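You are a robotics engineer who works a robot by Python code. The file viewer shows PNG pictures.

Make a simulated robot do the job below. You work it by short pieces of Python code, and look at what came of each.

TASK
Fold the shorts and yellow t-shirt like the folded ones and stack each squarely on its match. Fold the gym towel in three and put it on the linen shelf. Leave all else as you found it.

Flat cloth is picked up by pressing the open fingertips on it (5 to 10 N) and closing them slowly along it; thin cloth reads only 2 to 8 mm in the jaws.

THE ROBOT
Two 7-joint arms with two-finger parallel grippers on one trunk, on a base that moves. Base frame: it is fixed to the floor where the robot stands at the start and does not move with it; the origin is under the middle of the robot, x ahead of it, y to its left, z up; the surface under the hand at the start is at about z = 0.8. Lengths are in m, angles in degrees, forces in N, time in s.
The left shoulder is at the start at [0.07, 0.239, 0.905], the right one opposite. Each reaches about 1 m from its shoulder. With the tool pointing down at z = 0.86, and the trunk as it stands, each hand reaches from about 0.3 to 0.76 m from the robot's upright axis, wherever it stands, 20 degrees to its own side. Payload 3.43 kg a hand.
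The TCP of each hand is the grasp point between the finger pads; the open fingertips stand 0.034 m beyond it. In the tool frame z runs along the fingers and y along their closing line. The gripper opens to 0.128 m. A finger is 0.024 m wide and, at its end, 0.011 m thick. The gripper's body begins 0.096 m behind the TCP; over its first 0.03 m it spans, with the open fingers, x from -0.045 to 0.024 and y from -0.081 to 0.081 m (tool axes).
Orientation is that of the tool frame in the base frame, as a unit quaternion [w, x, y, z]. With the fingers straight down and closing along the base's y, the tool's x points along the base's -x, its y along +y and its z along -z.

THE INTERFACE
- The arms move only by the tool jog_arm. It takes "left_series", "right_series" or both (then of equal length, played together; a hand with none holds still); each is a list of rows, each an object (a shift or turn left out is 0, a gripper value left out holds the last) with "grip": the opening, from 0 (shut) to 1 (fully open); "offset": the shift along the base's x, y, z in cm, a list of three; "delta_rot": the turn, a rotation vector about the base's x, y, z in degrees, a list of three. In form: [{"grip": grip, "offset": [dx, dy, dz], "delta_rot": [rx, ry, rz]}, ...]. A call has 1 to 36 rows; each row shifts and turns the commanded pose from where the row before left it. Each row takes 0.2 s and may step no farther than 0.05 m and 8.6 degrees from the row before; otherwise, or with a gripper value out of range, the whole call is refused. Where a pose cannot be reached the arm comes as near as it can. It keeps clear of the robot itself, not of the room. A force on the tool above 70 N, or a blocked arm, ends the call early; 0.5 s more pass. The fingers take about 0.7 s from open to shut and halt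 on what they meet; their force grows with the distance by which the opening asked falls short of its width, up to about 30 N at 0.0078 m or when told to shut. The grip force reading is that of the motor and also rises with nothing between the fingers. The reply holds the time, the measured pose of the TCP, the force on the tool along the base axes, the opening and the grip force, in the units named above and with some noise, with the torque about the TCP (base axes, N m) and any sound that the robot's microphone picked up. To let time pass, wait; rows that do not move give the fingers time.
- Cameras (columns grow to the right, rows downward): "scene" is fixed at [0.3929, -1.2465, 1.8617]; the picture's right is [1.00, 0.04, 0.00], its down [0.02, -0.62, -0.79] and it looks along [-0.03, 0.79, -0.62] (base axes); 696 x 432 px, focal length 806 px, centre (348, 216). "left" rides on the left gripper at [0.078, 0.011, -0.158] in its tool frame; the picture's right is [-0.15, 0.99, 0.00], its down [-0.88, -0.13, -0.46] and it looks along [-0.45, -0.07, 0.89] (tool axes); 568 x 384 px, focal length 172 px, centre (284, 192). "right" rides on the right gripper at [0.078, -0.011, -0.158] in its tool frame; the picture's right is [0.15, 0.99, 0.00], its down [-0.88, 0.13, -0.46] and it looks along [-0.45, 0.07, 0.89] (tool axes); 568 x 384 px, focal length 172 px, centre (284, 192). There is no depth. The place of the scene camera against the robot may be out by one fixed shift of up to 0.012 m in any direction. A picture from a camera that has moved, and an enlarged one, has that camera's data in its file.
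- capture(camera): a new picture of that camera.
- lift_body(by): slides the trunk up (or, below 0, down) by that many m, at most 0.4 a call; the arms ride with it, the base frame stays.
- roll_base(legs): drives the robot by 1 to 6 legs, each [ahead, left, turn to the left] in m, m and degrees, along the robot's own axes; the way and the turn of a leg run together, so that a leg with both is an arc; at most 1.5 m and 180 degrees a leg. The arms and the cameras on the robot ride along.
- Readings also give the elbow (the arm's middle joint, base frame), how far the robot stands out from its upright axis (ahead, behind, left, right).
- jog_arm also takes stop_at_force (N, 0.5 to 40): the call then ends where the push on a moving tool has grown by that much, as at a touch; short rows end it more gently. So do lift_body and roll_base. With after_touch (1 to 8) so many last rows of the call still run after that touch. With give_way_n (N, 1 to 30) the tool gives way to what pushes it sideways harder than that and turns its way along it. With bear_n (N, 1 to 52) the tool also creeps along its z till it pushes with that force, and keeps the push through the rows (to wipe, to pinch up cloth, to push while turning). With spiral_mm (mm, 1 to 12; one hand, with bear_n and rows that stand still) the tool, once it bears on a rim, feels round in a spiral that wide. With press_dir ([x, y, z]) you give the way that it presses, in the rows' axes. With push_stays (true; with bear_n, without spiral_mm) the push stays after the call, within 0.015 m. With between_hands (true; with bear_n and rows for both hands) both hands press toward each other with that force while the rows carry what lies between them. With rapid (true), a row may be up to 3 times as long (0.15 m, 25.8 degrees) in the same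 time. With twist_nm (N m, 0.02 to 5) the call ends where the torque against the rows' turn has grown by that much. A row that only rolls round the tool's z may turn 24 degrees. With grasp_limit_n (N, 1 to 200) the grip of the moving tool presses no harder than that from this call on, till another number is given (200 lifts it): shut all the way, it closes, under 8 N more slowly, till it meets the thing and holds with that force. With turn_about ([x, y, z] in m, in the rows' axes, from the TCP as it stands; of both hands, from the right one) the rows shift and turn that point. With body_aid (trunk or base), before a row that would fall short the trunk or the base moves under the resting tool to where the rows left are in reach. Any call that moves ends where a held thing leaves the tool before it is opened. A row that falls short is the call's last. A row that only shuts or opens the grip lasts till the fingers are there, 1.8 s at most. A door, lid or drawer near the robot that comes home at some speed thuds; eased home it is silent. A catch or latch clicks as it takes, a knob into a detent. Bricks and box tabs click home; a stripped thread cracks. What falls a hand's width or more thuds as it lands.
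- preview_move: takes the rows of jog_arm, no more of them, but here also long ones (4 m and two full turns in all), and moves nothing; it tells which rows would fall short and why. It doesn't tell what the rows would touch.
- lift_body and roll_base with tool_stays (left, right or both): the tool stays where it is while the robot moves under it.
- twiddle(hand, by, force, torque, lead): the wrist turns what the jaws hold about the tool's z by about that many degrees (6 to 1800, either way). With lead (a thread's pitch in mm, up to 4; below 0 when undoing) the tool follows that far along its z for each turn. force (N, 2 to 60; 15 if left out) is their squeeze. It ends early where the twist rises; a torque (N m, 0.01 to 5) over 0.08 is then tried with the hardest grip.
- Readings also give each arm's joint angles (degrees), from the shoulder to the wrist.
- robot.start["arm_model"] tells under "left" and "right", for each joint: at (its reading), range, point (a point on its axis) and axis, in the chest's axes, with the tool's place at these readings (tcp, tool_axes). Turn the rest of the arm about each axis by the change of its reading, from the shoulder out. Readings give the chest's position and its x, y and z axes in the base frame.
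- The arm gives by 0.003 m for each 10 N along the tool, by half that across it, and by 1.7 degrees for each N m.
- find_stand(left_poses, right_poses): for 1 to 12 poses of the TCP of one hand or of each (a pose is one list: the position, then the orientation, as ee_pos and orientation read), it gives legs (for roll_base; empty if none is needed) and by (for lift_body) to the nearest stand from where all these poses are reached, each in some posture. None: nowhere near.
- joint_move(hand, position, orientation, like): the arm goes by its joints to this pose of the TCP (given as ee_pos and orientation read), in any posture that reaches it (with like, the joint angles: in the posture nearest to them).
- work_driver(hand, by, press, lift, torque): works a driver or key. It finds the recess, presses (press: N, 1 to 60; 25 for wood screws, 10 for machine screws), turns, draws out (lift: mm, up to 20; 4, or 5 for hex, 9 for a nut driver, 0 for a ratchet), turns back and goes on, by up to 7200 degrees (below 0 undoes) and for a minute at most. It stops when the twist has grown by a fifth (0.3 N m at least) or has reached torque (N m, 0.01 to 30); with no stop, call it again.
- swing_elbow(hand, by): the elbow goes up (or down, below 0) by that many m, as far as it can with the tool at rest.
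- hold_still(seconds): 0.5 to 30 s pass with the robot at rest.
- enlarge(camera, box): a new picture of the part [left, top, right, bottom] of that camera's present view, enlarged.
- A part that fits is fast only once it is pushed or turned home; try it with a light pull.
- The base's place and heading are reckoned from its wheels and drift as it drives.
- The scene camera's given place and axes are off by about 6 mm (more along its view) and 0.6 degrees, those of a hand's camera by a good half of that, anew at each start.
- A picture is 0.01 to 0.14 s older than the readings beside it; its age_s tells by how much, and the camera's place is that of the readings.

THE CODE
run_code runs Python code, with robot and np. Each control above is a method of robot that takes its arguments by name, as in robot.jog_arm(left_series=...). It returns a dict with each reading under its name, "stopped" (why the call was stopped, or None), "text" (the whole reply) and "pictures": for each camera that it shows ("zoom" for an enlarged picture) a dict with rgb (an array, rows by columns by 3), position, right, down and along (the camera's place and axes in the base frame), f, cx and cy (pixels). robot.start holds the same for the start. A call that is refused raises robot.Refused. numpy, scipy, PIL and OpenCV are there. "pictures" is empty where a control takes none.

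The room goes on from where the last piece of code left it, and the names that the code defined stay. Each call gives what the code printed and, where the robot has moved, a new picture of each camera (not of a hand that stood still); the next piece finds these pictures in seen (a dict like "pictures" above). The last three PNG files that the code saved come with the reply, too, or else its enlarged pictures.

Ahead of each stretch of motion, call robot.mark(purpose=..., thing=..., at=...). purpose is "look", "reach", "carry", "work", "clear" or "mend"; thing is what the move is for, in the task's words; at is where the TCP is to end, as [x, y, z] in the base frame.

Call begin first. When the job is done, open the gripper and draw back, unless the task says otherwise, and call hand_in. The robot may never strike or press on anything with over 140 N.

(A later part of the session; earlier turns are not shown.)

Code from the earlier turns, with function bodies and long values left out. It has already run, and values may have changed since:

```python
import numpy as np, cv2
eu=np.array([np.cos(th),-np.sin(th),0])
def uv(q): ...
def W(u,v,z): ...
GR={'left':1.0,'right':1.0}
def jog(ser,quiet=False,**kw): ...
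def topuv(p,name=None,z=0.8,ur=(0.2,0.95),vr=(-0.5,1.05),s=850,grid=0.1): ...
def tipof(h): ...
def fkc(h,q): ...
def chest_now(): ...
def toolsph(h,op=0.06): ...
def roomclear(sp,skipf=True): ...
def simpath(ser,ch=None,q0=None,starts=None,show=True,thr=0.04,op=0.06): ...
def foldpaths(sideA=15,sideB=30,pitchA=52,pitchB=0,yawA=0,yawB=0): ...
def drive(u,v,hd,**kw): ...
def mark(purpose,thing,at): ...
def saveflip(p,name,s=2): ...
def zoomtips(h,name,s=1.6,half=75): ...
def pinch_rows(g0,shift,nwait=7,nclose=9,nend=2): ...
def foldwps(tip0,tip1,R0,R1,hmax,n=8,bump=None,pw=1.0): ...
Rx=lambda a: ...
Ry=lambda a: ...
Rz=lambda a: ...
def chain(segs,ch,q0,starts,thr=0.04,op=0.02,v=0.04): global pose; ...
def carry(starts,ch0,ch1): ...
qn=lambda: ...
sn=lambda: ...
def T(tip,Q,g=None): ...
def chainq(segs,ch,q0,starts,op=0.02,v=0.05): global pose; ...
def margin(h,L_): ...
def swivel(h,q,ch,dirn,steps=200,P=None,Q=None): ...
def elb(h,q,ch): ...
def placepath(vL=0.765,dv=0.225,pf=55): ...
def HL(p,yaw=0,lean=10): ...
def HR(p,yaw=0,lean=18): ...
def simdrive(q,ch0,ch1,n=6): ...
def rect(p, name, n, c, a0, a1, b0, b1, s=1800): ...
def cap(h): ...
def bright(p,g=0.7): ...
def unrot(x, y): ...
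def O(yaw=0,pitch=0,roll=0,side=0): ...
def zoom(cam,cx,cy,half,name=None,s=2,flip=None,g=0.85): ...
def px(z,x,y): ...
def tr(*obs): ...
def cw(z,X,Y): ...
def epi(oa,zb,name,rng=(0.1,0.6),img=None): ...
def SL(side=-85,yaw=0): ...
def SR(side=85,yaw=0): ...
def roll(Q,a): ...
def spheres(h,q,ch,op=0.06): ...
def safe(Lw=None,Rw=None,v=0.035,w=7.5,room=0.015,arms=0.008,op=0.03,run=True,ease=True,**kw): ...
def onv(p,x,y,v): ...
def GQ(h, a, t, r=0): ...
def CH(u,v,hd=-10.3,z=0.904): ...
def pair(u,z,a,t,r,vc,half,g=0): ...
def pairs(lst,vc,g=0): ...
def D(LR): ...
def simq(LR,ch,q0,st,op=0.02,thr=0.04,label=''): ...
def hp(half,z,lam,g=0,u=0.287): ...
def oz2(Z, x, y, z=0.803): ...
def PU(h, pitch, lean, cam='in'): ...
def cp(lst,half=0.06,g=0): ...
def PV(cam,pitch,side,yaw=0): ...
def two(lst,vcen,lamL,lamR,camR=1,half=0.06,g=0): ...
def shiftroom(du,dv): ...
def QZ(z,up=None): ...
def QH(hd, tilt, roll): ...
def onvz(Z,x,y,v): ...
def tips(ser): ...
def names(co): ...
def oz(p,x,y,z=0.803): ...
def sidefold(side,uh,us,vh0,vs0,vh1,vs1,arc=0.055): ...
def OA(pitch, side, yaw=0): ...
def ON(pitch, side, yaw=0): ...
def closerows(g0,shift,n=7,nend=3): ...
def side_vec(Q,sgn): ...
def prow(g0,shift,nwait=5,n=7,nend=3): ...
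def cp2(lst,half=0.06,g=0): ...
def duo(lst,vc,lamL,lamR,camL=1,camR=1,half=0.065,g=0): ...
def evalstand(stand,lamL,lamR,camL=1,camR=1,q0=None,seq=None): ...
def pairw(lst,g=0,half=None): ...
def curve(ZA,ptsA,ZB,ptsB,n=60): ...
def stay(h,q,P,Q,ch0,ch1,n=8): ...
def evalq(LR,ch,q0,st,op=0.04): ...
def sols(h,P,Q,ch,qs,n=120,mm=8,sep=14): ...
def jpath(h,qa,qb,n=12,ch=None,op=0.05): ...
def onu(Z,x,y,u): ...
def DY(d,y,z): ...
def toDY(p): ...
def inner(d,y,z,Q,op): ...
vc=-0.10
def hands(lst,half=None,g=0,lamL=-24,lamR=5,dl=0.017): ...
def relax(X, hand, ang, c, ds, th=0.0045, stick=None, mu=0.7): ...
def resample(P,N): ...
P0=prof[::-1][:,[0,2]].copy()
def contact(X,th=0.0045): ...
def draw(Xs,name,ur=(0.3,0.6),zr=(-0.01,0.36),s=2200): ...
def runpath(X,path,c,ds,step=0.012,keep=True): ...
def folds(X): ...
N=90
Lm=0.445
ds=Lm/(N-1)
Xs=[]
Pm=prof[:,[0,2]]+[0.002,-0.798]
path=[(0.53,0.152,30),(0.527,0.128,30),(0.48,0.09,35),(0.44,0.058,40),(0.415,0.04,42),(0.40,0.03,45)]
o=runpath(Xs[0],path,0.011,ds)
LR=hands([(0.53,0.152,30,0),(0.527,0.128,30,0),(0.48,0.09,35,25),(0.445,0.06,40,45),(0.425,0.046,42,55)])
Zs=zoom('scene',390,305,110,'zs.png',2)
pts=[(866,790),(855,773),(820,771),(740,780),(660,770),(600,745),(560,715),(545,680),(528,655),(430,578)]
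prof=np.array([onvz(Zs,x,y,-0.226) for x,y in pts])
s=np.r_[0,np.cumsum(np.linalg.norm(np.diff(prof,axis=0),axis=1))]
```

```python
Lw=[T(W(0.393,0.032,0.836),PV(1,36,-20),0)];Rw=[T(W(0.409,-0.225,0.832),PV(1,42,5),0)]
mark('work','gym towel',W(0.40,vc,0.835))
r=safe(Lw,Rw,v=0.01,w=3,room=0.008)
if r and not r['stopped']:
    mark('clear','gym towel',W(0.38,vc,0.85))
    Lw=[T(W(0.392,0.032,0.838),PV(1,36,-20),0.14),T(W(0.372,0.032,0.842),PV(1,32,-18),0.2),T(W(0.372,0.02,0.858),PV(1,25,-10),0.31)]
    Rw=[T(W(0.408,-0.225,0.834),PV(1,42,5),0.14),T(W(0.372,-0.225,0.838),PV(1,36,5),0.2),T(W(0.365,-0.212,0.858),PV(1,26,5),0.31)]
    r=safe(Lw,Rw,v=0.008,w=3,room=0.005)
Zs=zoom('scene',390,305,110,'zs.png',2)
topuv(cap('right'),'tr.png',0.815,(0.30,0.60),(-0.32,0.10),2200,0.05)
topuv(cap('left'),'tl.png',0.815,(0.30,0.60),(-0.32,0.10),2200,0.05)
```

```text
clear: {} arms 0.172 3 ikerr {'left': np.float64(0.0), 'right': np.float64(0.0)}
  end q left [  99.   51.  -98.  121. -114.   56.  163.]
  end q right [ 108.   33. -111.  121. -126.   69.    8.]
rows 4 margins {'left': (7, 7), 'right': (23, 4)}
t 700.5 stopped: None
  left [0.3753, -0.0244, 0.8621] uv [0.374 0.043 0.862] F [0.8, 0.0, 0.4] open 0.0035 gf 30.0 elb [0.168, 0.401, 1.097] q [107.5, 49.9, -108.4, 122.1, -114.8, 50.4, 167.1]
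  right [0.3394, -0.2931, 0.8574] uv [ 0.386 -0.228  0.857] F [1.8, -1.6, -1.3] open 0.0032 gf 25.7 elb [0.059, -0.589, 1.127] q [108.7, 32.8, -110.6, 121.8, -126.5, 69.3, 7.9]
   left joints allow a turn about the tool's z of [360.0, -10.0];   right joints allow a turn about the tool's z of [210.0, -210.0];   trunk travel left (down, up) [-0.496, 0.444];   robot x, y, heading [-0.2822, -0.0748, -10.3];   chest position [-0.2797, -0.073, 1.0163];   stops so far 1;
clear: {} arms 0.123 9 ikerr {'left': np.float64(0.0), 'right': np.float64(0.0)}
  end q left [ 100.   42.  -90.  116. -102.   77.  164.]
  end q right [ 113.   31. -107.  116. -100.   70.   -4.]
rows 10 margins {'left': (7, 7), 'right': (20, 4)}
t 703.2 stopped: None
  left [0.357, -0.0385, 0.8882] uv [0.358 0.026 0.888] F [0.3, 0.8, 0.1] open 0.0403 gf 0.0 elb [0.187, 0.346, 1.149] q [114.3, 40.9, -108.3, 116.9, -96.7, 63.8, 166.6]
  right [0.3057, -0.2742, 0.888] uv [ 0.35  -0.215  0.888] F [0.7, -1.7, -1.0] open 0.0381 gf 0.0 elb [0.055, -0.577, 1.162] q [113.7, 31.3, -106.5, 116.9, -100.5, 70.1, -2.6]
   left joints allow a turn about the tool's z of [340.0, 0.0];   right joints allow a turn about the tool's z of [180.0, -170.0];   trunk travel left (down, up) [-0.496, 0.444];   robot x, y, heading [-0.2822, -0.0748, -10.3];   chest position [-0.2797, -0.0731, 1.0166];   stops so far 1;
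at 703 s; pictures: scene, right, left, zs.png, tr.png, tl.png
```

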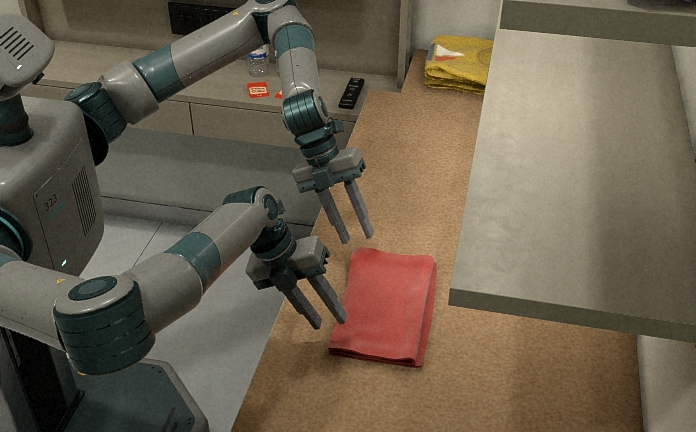

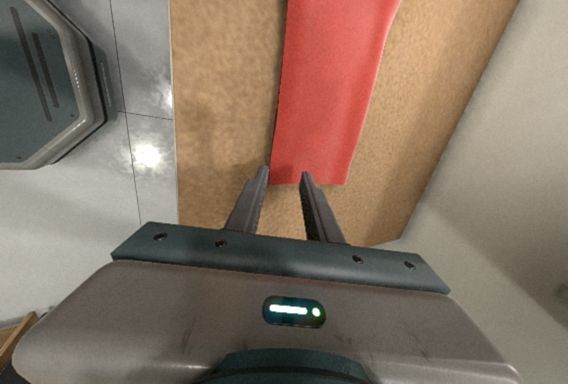

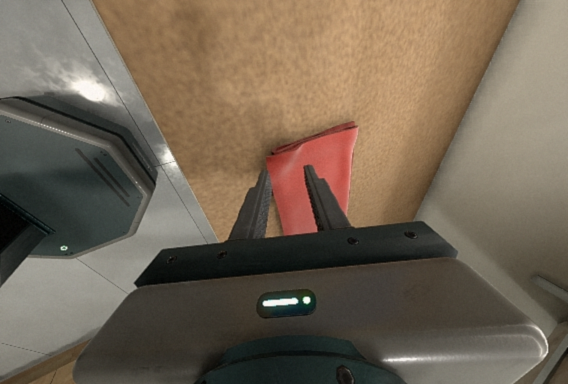

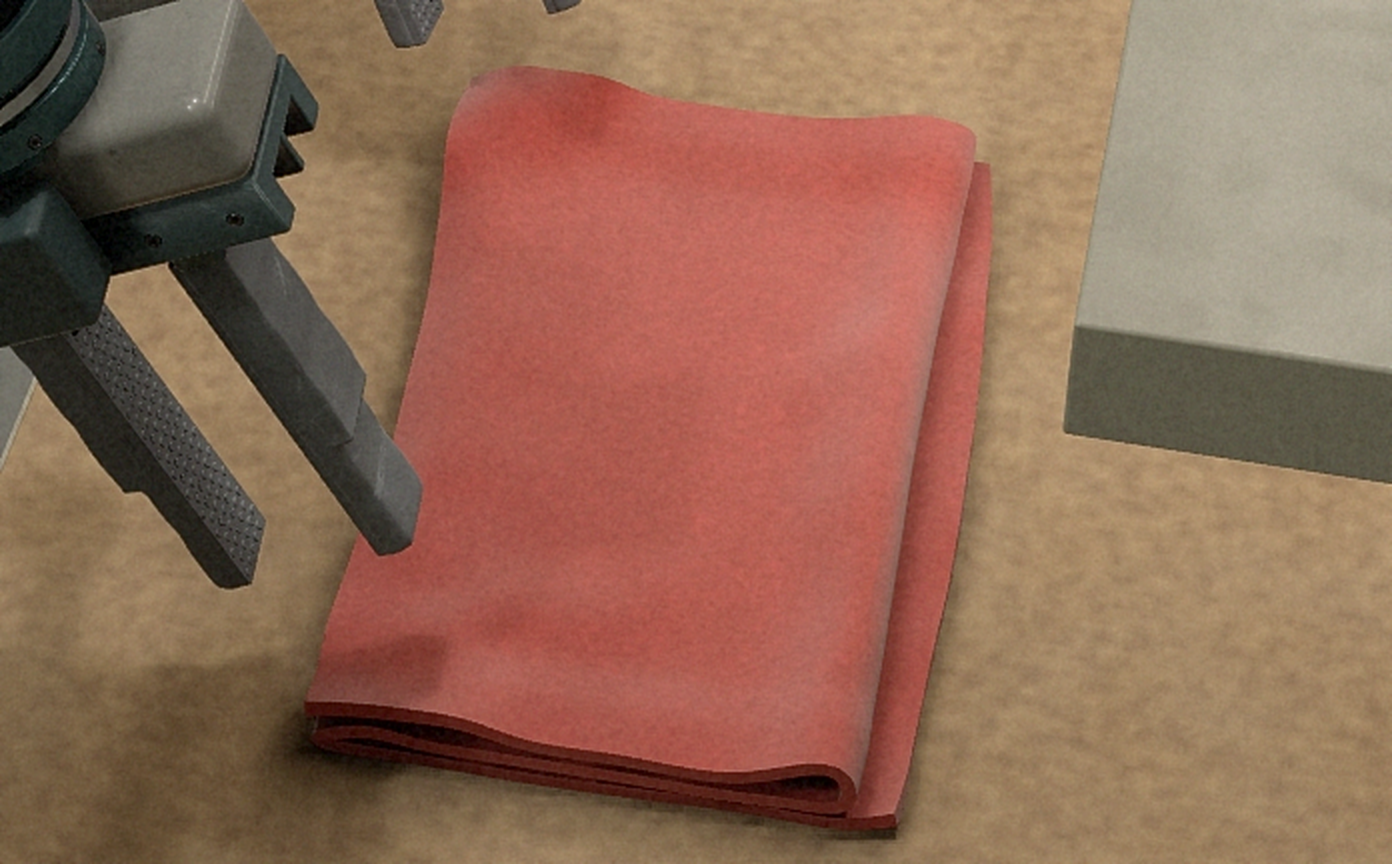

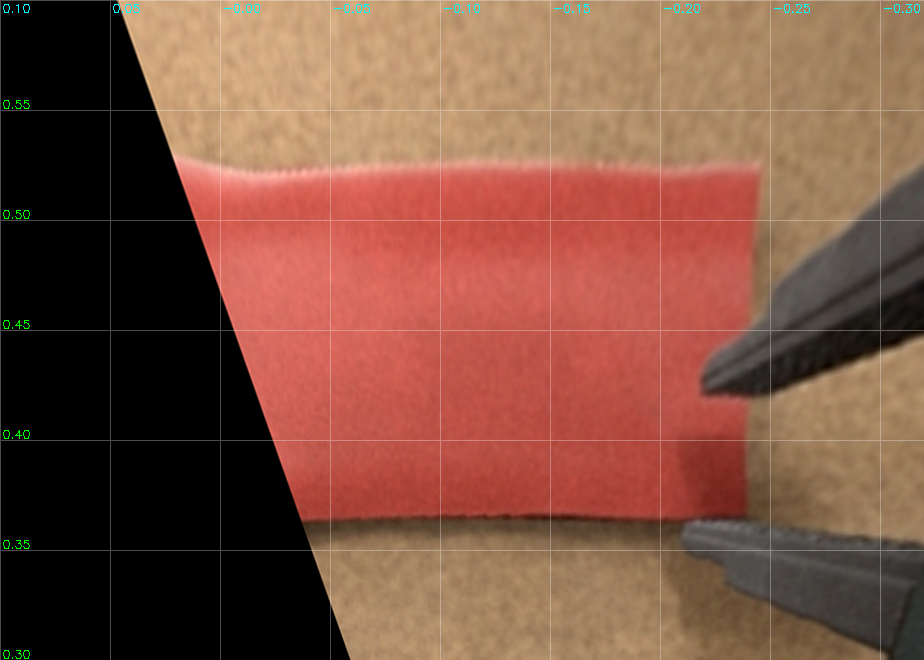

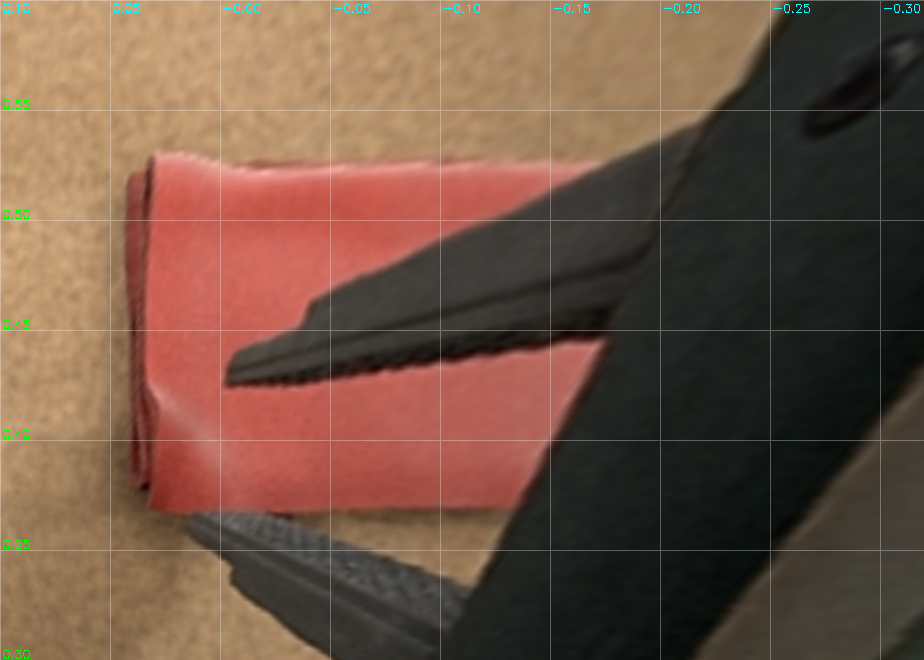

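```python
ch=chest_now();q0=qn();s0=sn();HG=0.095
def tw(lst,g=0,lamL=-4,lamR=4): return two(lst,vc,lamL,lamR,1,HG,g)
for p in(10,14):
    q1,s1=simq(tw([(0.379,0.845,p+3),(0.379,0.812,p)],0.35),ch,q0,s0,op=0.045,label=f'grasp{p}')
q2,s2=simq(tw([(0.40,0.85,18),(0.45,0.92,25),(0.485,0.985,30)]),ch,q1,s1,label='lift')
for dz in(0.28,0.35):
    ch2=CH(-0.264,-0.124,-10.3,1.016+dz);s2b=carry(s2,ch,ch2)
    print(dz,uv(s2b['left'][0]))
    for vt in(0.06,):
        q3,s3=simq(tw([(0.53,1.345,48,-0.05),(0.64,1.345,62,0.02),(0.75,1.335,68,vt)]),ch2,q2,s2b,label=' in')
        q4,s4=simq(tw([(0.74,1.31,66,vt),(0.70,1.265,58,vt),(0.66,1.215,48,vt)]),ch2,q3,s3,label=' lay')
        q5,s5=simq(tw([(0.62,1.225,48,vt),(0.50,1.28,48,vt)],0.3),ch2,q4,s4,label=' out')
```

```text
grasp10 | l n4 e0.000 mg(7, 7) j6 q[110, 30, -109, 101, -83, 71, 159] el[0.11, 0.33, 1.14] | r n4 e0.000 mg(31, 4) j8 q[108, 25, -106, 99, -84, 72, -18] el[0.28, -0.47, 1.13] arms0.06 {}
grasp14 | l n2 e0.000 mg(7, 7) j4 q[110, 31, -110, 105, -88, 69, 163] el[0.11, 0.34, 1.14] | r n2 e0.000 mg(37, 4) j4 q[108, 26, -107, 103, -88, 70, -14] el[0.28, -0.48, 1.14] arms0.06 {}
lift | l n5 e0.000 mg(10, 7) j5 q[120, 27, -105, 90, -88, 71, 152] el[0.1, 0.31, 1.21] | r n5 e0.000 mg(40, 3) j5 q[118, 23, -103, 88, -89, 73, -25] el[0.25, -0.46, 1.2] arms0.06 {}
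0.28 [ 0.466 -0.005  1.294]
 in | l n9 e0.000 mg(19, 7) j11 q[108, 27, -106, 54, -110, 32, 132] el[0.13, 0.31, 1.41] | r n9 e0.009 mg(3, 2) j21 q[102, -20, -101, 9, -111, 38, -48] el[0.22, -0.15, 1.37] arms0.06 {'l:upper': (0.026, 7, 25), 'r:upper': (0.027, 7, 24)}
 lay | l n5 e0.000 mg(36, 7) j6 q[108, 34, -109, 70, -102, 46, 133] el[0.1, 0.35, 1.4] | r n5 e0.002 mg(4, 2) j21 q[103, -6, -102, 45, -109, 57, -31] el[0.27, -0.25, 1.39] arms0.06 {'l:shelf': (0.008, 4, 0), 'r:shelf': (0.008, 4, 0)}
 out | l n5 e0.000 mg(21, 7) j10 q[122, 49, -110, 104, -108, 59, 151] el[-0.01, 0.42, 1.45] | r n5 e0.000 mg(20, 2) j12 q[116, 6, -101, 86, -111, 72, -5] el[0.26, -0.33, 1.48] arms0.06 {'l:shelf': (0.013, 0, 0), 'r:shelf': (0.013, 0, 0)}
0.35 [ 0.466 -0.005  1.364]
 in | l n9 e0.000 mg(12, 7) j11 q[104, 29, -111, 58, -121, 27, 145] el[0.13, 0.32, 1.45] | r n9 e0.000 mg(7, 2) j19 q[98, -16, -106, 19, -119, 37, -34] el[0.24, -0.17, 1.42] arms0.06 {'l:upper': (0.026, 7, 25), 'r:upper': (0.027, 7, 24)}
 lay | l n5 e0.000 mg(26, 7) j5 q[105, 34, -114, 72, -107, 40, 140] el[0.1, 0.36, 1.45] | r n5 e0.000 mg(10, 2) j11 q[99, -5, -106, 48, -113, 53, -25] el[0.27, -0.25, 1.42] arms0.06 {'l:shelf': (0.008, 4, 0), 'r:shelf': (0.008, 4, 0)}
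 out | l n5 e0.000 mg(13, 7) j10 q[118, 49, -115, 108, -116, 54, 159] el[-0.0, 0.43, 1.5] | r n5 e0.000 mg(20, 2) j12 q[112, 6, -105, 90, -117, 69, 2] el[0.27, -0.33, 1.52] arms0.06 {'l:shelf': (0.013, 0, 0), 'r:shelf': (0.013, 0, 0)}
at 703 s; pictures: none, as the robot has not moved
```

```python
mark('reach','gym towel',W(0.38,vc,0.84))
Lw=[T(W(0.378,-0.002,0.84),PV(1,15,-4),0.36),T(W(0.380,-0.005,0.817),PV(1,11,-2),0.36)]
Rw=[T(W(0.376,-0.198,0.84),PV(1,15,3),0.345),T(W(0.378,-0.195,0.817),PV(1,11,2),0.345)]
r=safe(Lw,Rw,v=0.012,w=4,room=-0.003,op=0.045)
Zs=zoom('scene',385,305,110,'zs.png',2)
Zr=zoom('right',284,170,70,'zr.png',2,flip=False)
Zl=zoom('left',284,170,70,'zl.png',2,flip=False)
```

```text
clear: {} arms 0.045 5 ikerr {'left': np.float64(0.0), 'right': np.float64(0.0)}
  end q left [ 110.   29. -109.  101.  -84.   72.  160.]
  end q right [ 109.   24. -107.  100.  -85.   74.  -17.]
rows 6 margins {'left': (6, 7), 'right': (30, 4)}
t 705.0 stopped: None
  left [0.3669, -0.0709, 0.85] uv [ 0.374 -0.004  0.85 ] F [-0.5, 0.2, 0.4] open 0.0464 gf 0.1 elb [0.222, 0.264, 1.145] q [110.8, 29.3, -109.2, 102.2, -84.1, 72.4, 160.8]
  right [0.3303, -0.2598, 0.8505] uv [ 0.371 -0.197  0.851] F [1.3, -0.5, 0.1] open 0.0451 gf 0.1 elb [0.093, -0.536, 1.141] q [109.2, 24.4, -106.6, 100.2, -84.6, 73.6, -16.2]
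   left joints allow a turn about the tool's z of [330.0, -10.0];   right joints allow a turn about the tool's z of [190.0, -150.0];   trunk travel left (down, up) [-0.496, 0.444];   robot x, y, heading [-0.2822, -0.0748, -10.3];   chest position [-0.2793, -0.0734, 1.0167];   stops so far 1;
at 705 s; pictures: scene, right, left, zs.png, zr.png, zl.png
```

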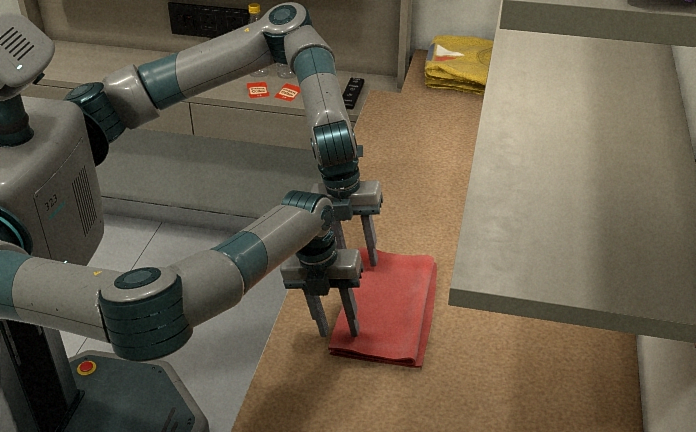

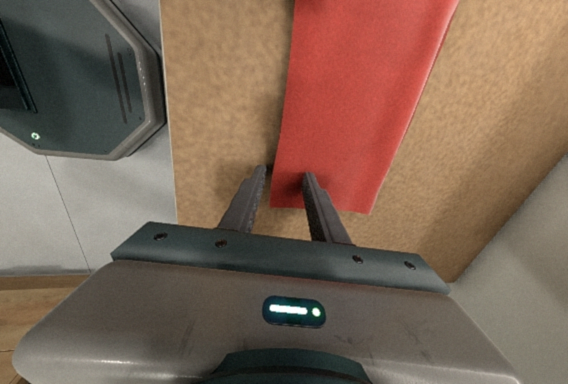

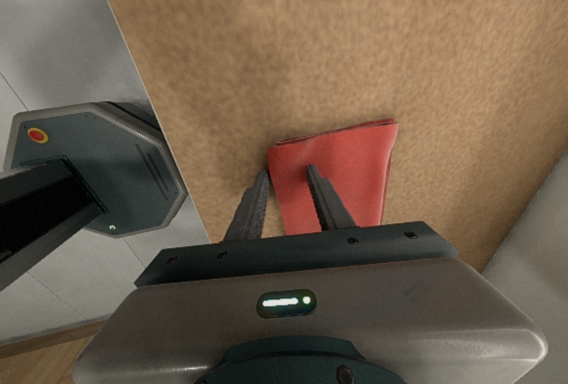

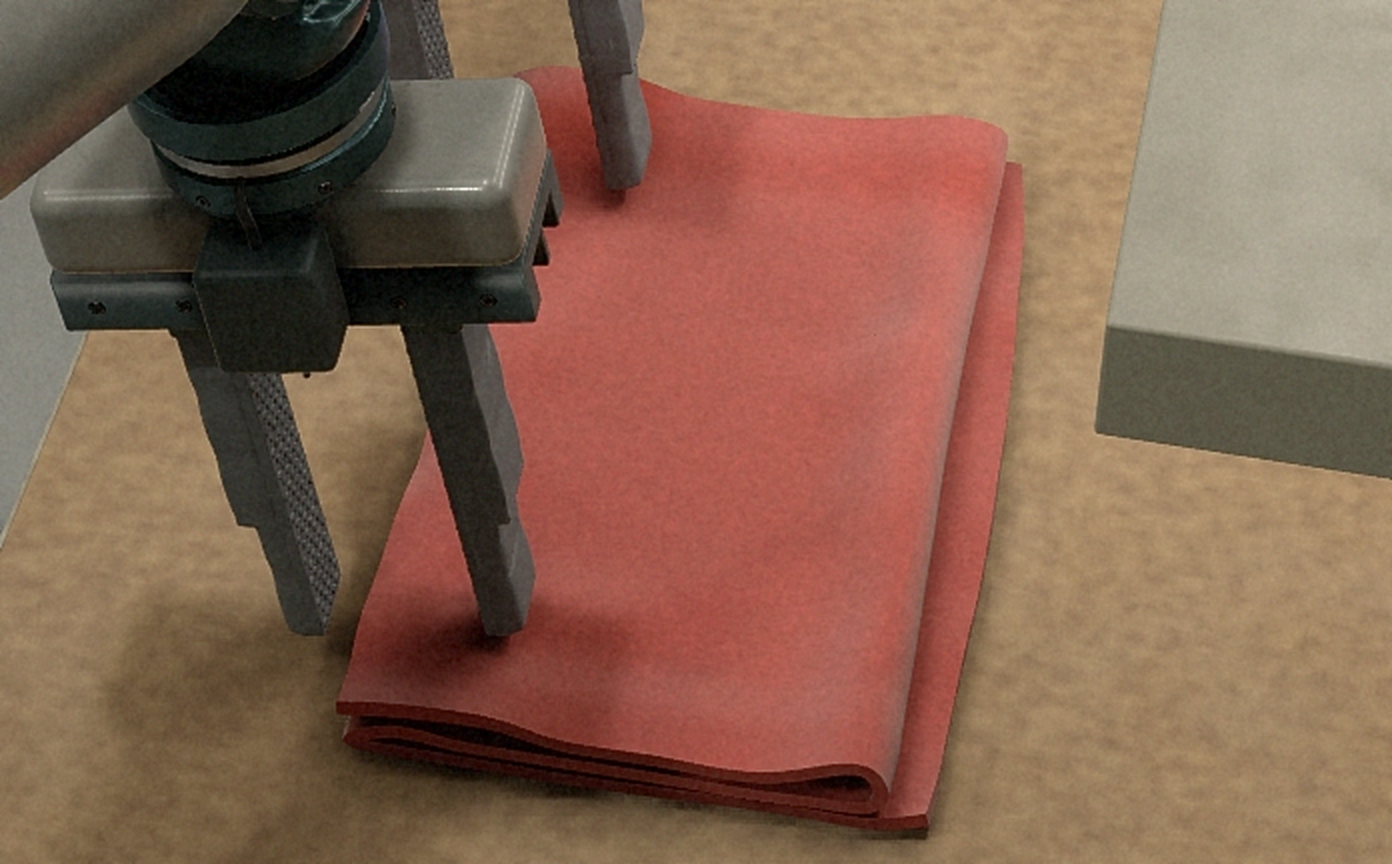

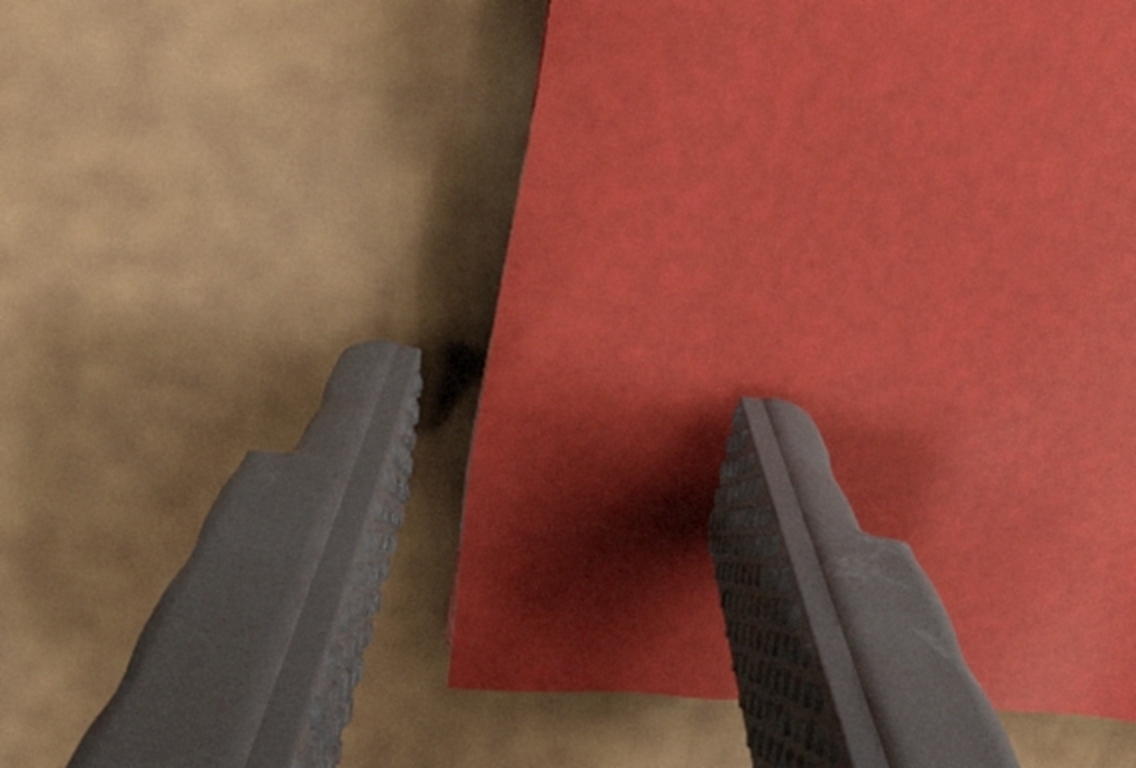

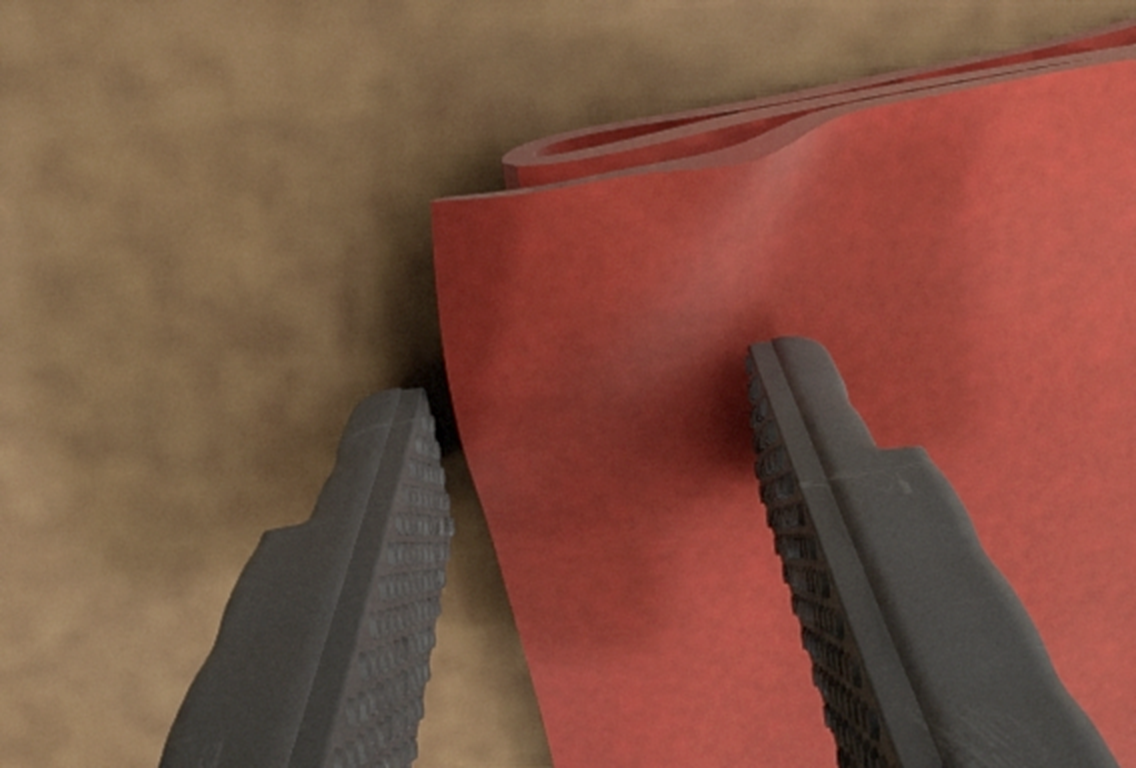

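```python
mark('work','gym towel',W(0.39,vc,0.84))
r=jog({'left_series':prow(GR['left'],0.016*eu,5,8,3),'right_series':prow(GR['right'],0.016*eu,5,8,3)},bear_n=6.5,press_dir=[0,0,-1])
print(uv(tipof('left')),uv(tipof('right')))
Zs=zoom('scene',385,305,110,'zs.png',2)
Zr=zoom('right',284,170,70,'zr.png',2,flip=False)
Zl=zoom('left',284,170,70,'zl.png',2,flip=False)
```

```text
t 708.4 stopped: None
  left [0.3812, -0.0742, 0.8412] uv [ 0.388 -0.005  0.841] F [-4.8, 0.1, 7.1] open 0.0131 gf 27.4 elb [0.227, 0.257, 1.135] q [109.1, 28.4, -109.2, 98.8, -84.4, 72.0, 158.6]
  right [0.3446, -0.2621, 0.8408] uv [ 0.386 -0.196  0.841] F [-4.4, 0.9, 6.6] open 0.0122 gf 28.5 elb [0.099, -0.531, 1.13] q [107.5, 23.6, -106.7, 96.8, -84.9, 73.3, -18.7]
   left joints allow a turn about the tool's z of [330.0, -10.0];   right joints allow a turn about the tool's z of [190.0, -150.0];   trunk travel left (down, up) [-0.496, 0.444];   robot x, y, heading [-0.2822, -0.0748, -10.3];   chest position [-0.2816, -0.073, 1.0168];   stops so far 1;
[ 0.395 -0.006  0.808] [ 0.392 -0.195  0.807]
at 708 s; pictures: scene, right, left, zs.png, zr.png, zl.png
```

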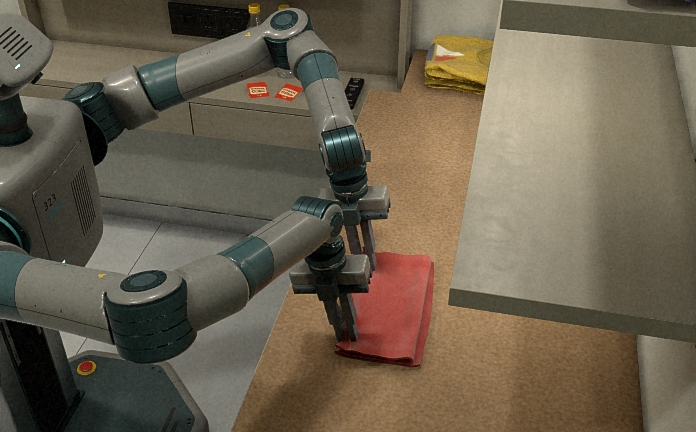

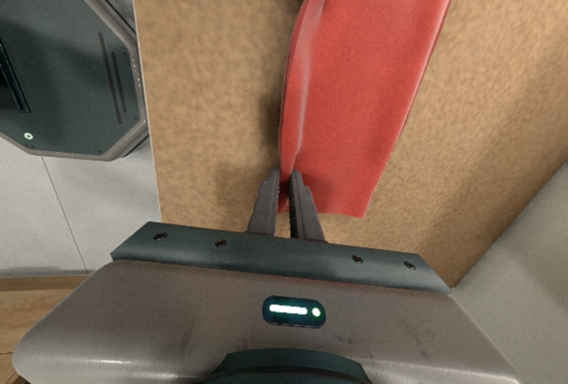

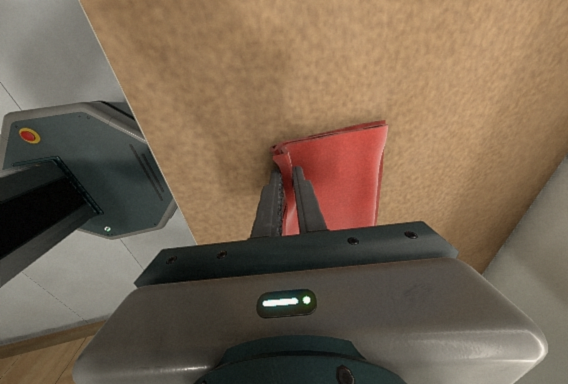

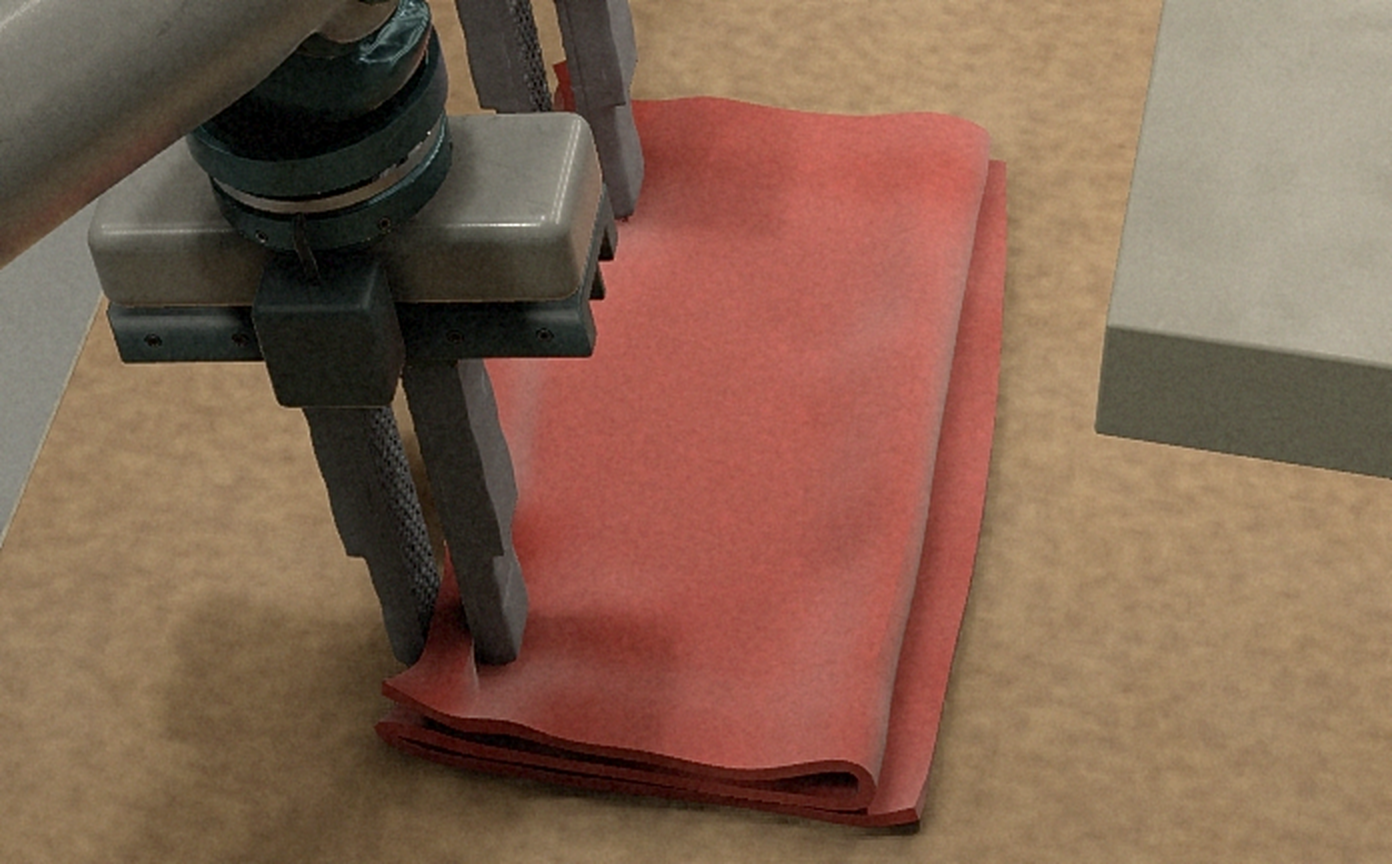

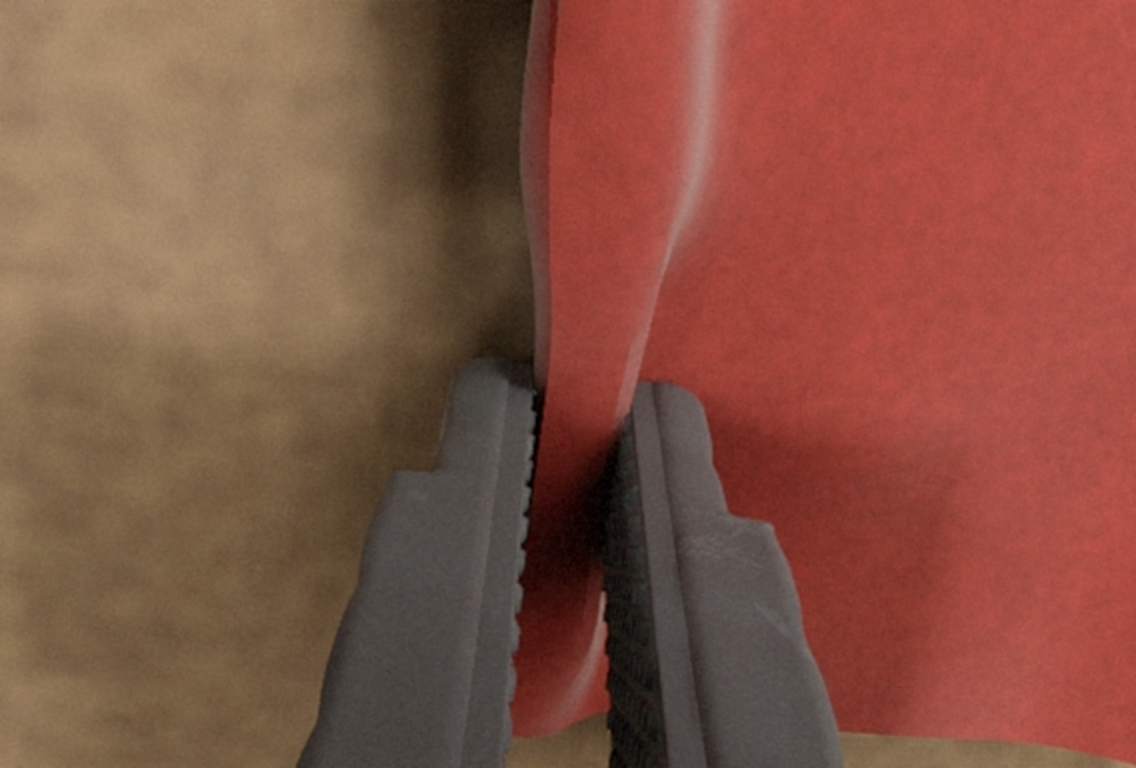

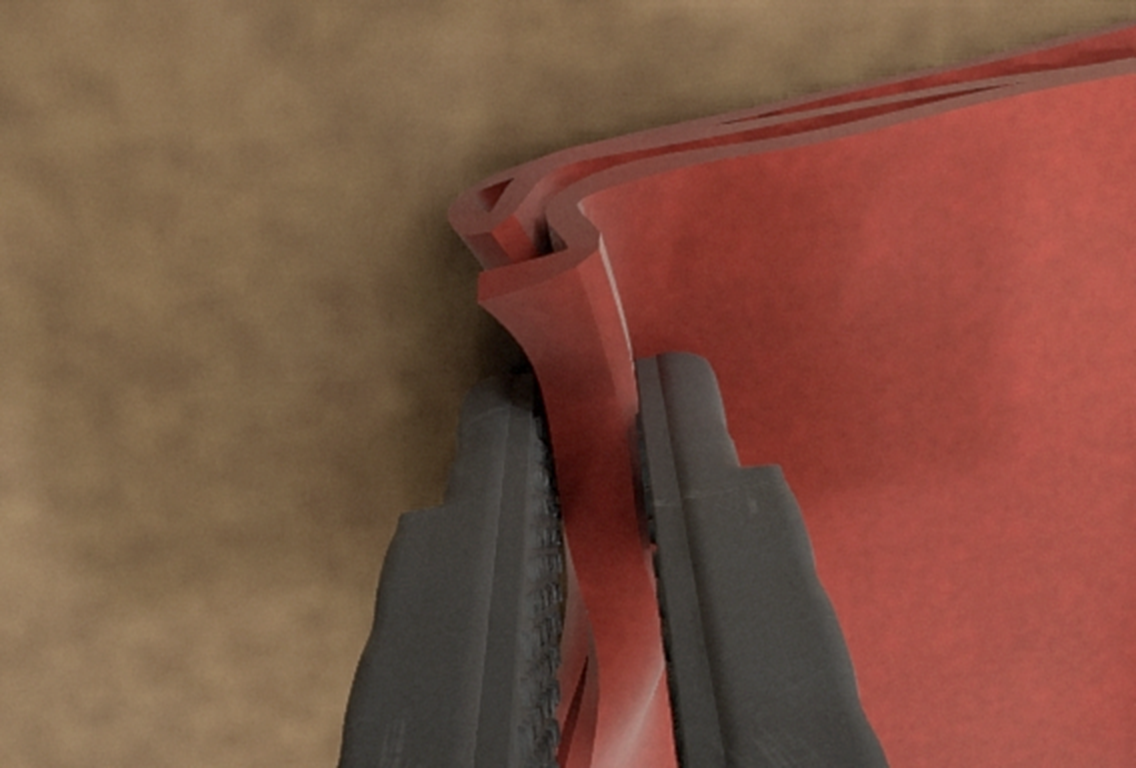

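```python
mark('carry','gym towel',W(0.64,0.06,1.24))
LR=tw([(0.394,0.83,13),(0.405,0.865,18),(0.43,0.915,25),(0.435,0.975,35)],lamL=-3,lamR=3)
r=safe(*LR,v=0.016,w=4,room=-0.01,op=0.013)
Zs=zoom('scene',385,280,120,'zs.png',2)
Zr=zoom('right',270,130,120,'zr.png',2,flip=False)
Zl=zoom('left',270,170,90,'zl.png',2,flip=False)
```

```text
clear: {} arms 0.048 0 ikerr {'left': np.float64(0.0), 'right': np.float64(0.0)}
  end q left [ 120.   31. -104.  105.  -97.   73.  165.]
  end q right [ 120.   26. -104.  103.  -97.   73.  -12.]
rows 12 margins {'left': (7, 7), 'right': (41, 3)}
t 711.4 stopped: None
  left [0.4105, -0.0771, 1.0001] uv [ 0.418 -0.002  1.   ] F [0.1, -0.4, 0.4] open 0.0122 gf 25.3 elb [0.187, 0.285, 1.209] q [121.9, 31.6, -105.3, 105.8, -96.7, 71.8, 165.3]
  right [0.376, -0.2685, 0.9994] uv [ 0.418 -0.197  0.999] F [1.6, -1.1, -1.4] open 0.0122 gf 28.3 elb [0.055, -0.541, 1.211] q [120.4, 26.1, -103.3, 103.7, -97.8, 73.3, -10.7]
   left joints allow a turn about the tool's z of [330.0, -10.0];   right joints allow a turn about the tool's z of [180.0, -160.0];   trunk travel left (down, up) [-0.496, 0.444];   robot x, y, heading [-0.2822, -0.0748, -10.3];   chest position [-0.2794, -0.0732, 1.015];   stops so far 1;
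at 713 s; pictures: scene, right, left, zs.png, zr.png, zl.png
```

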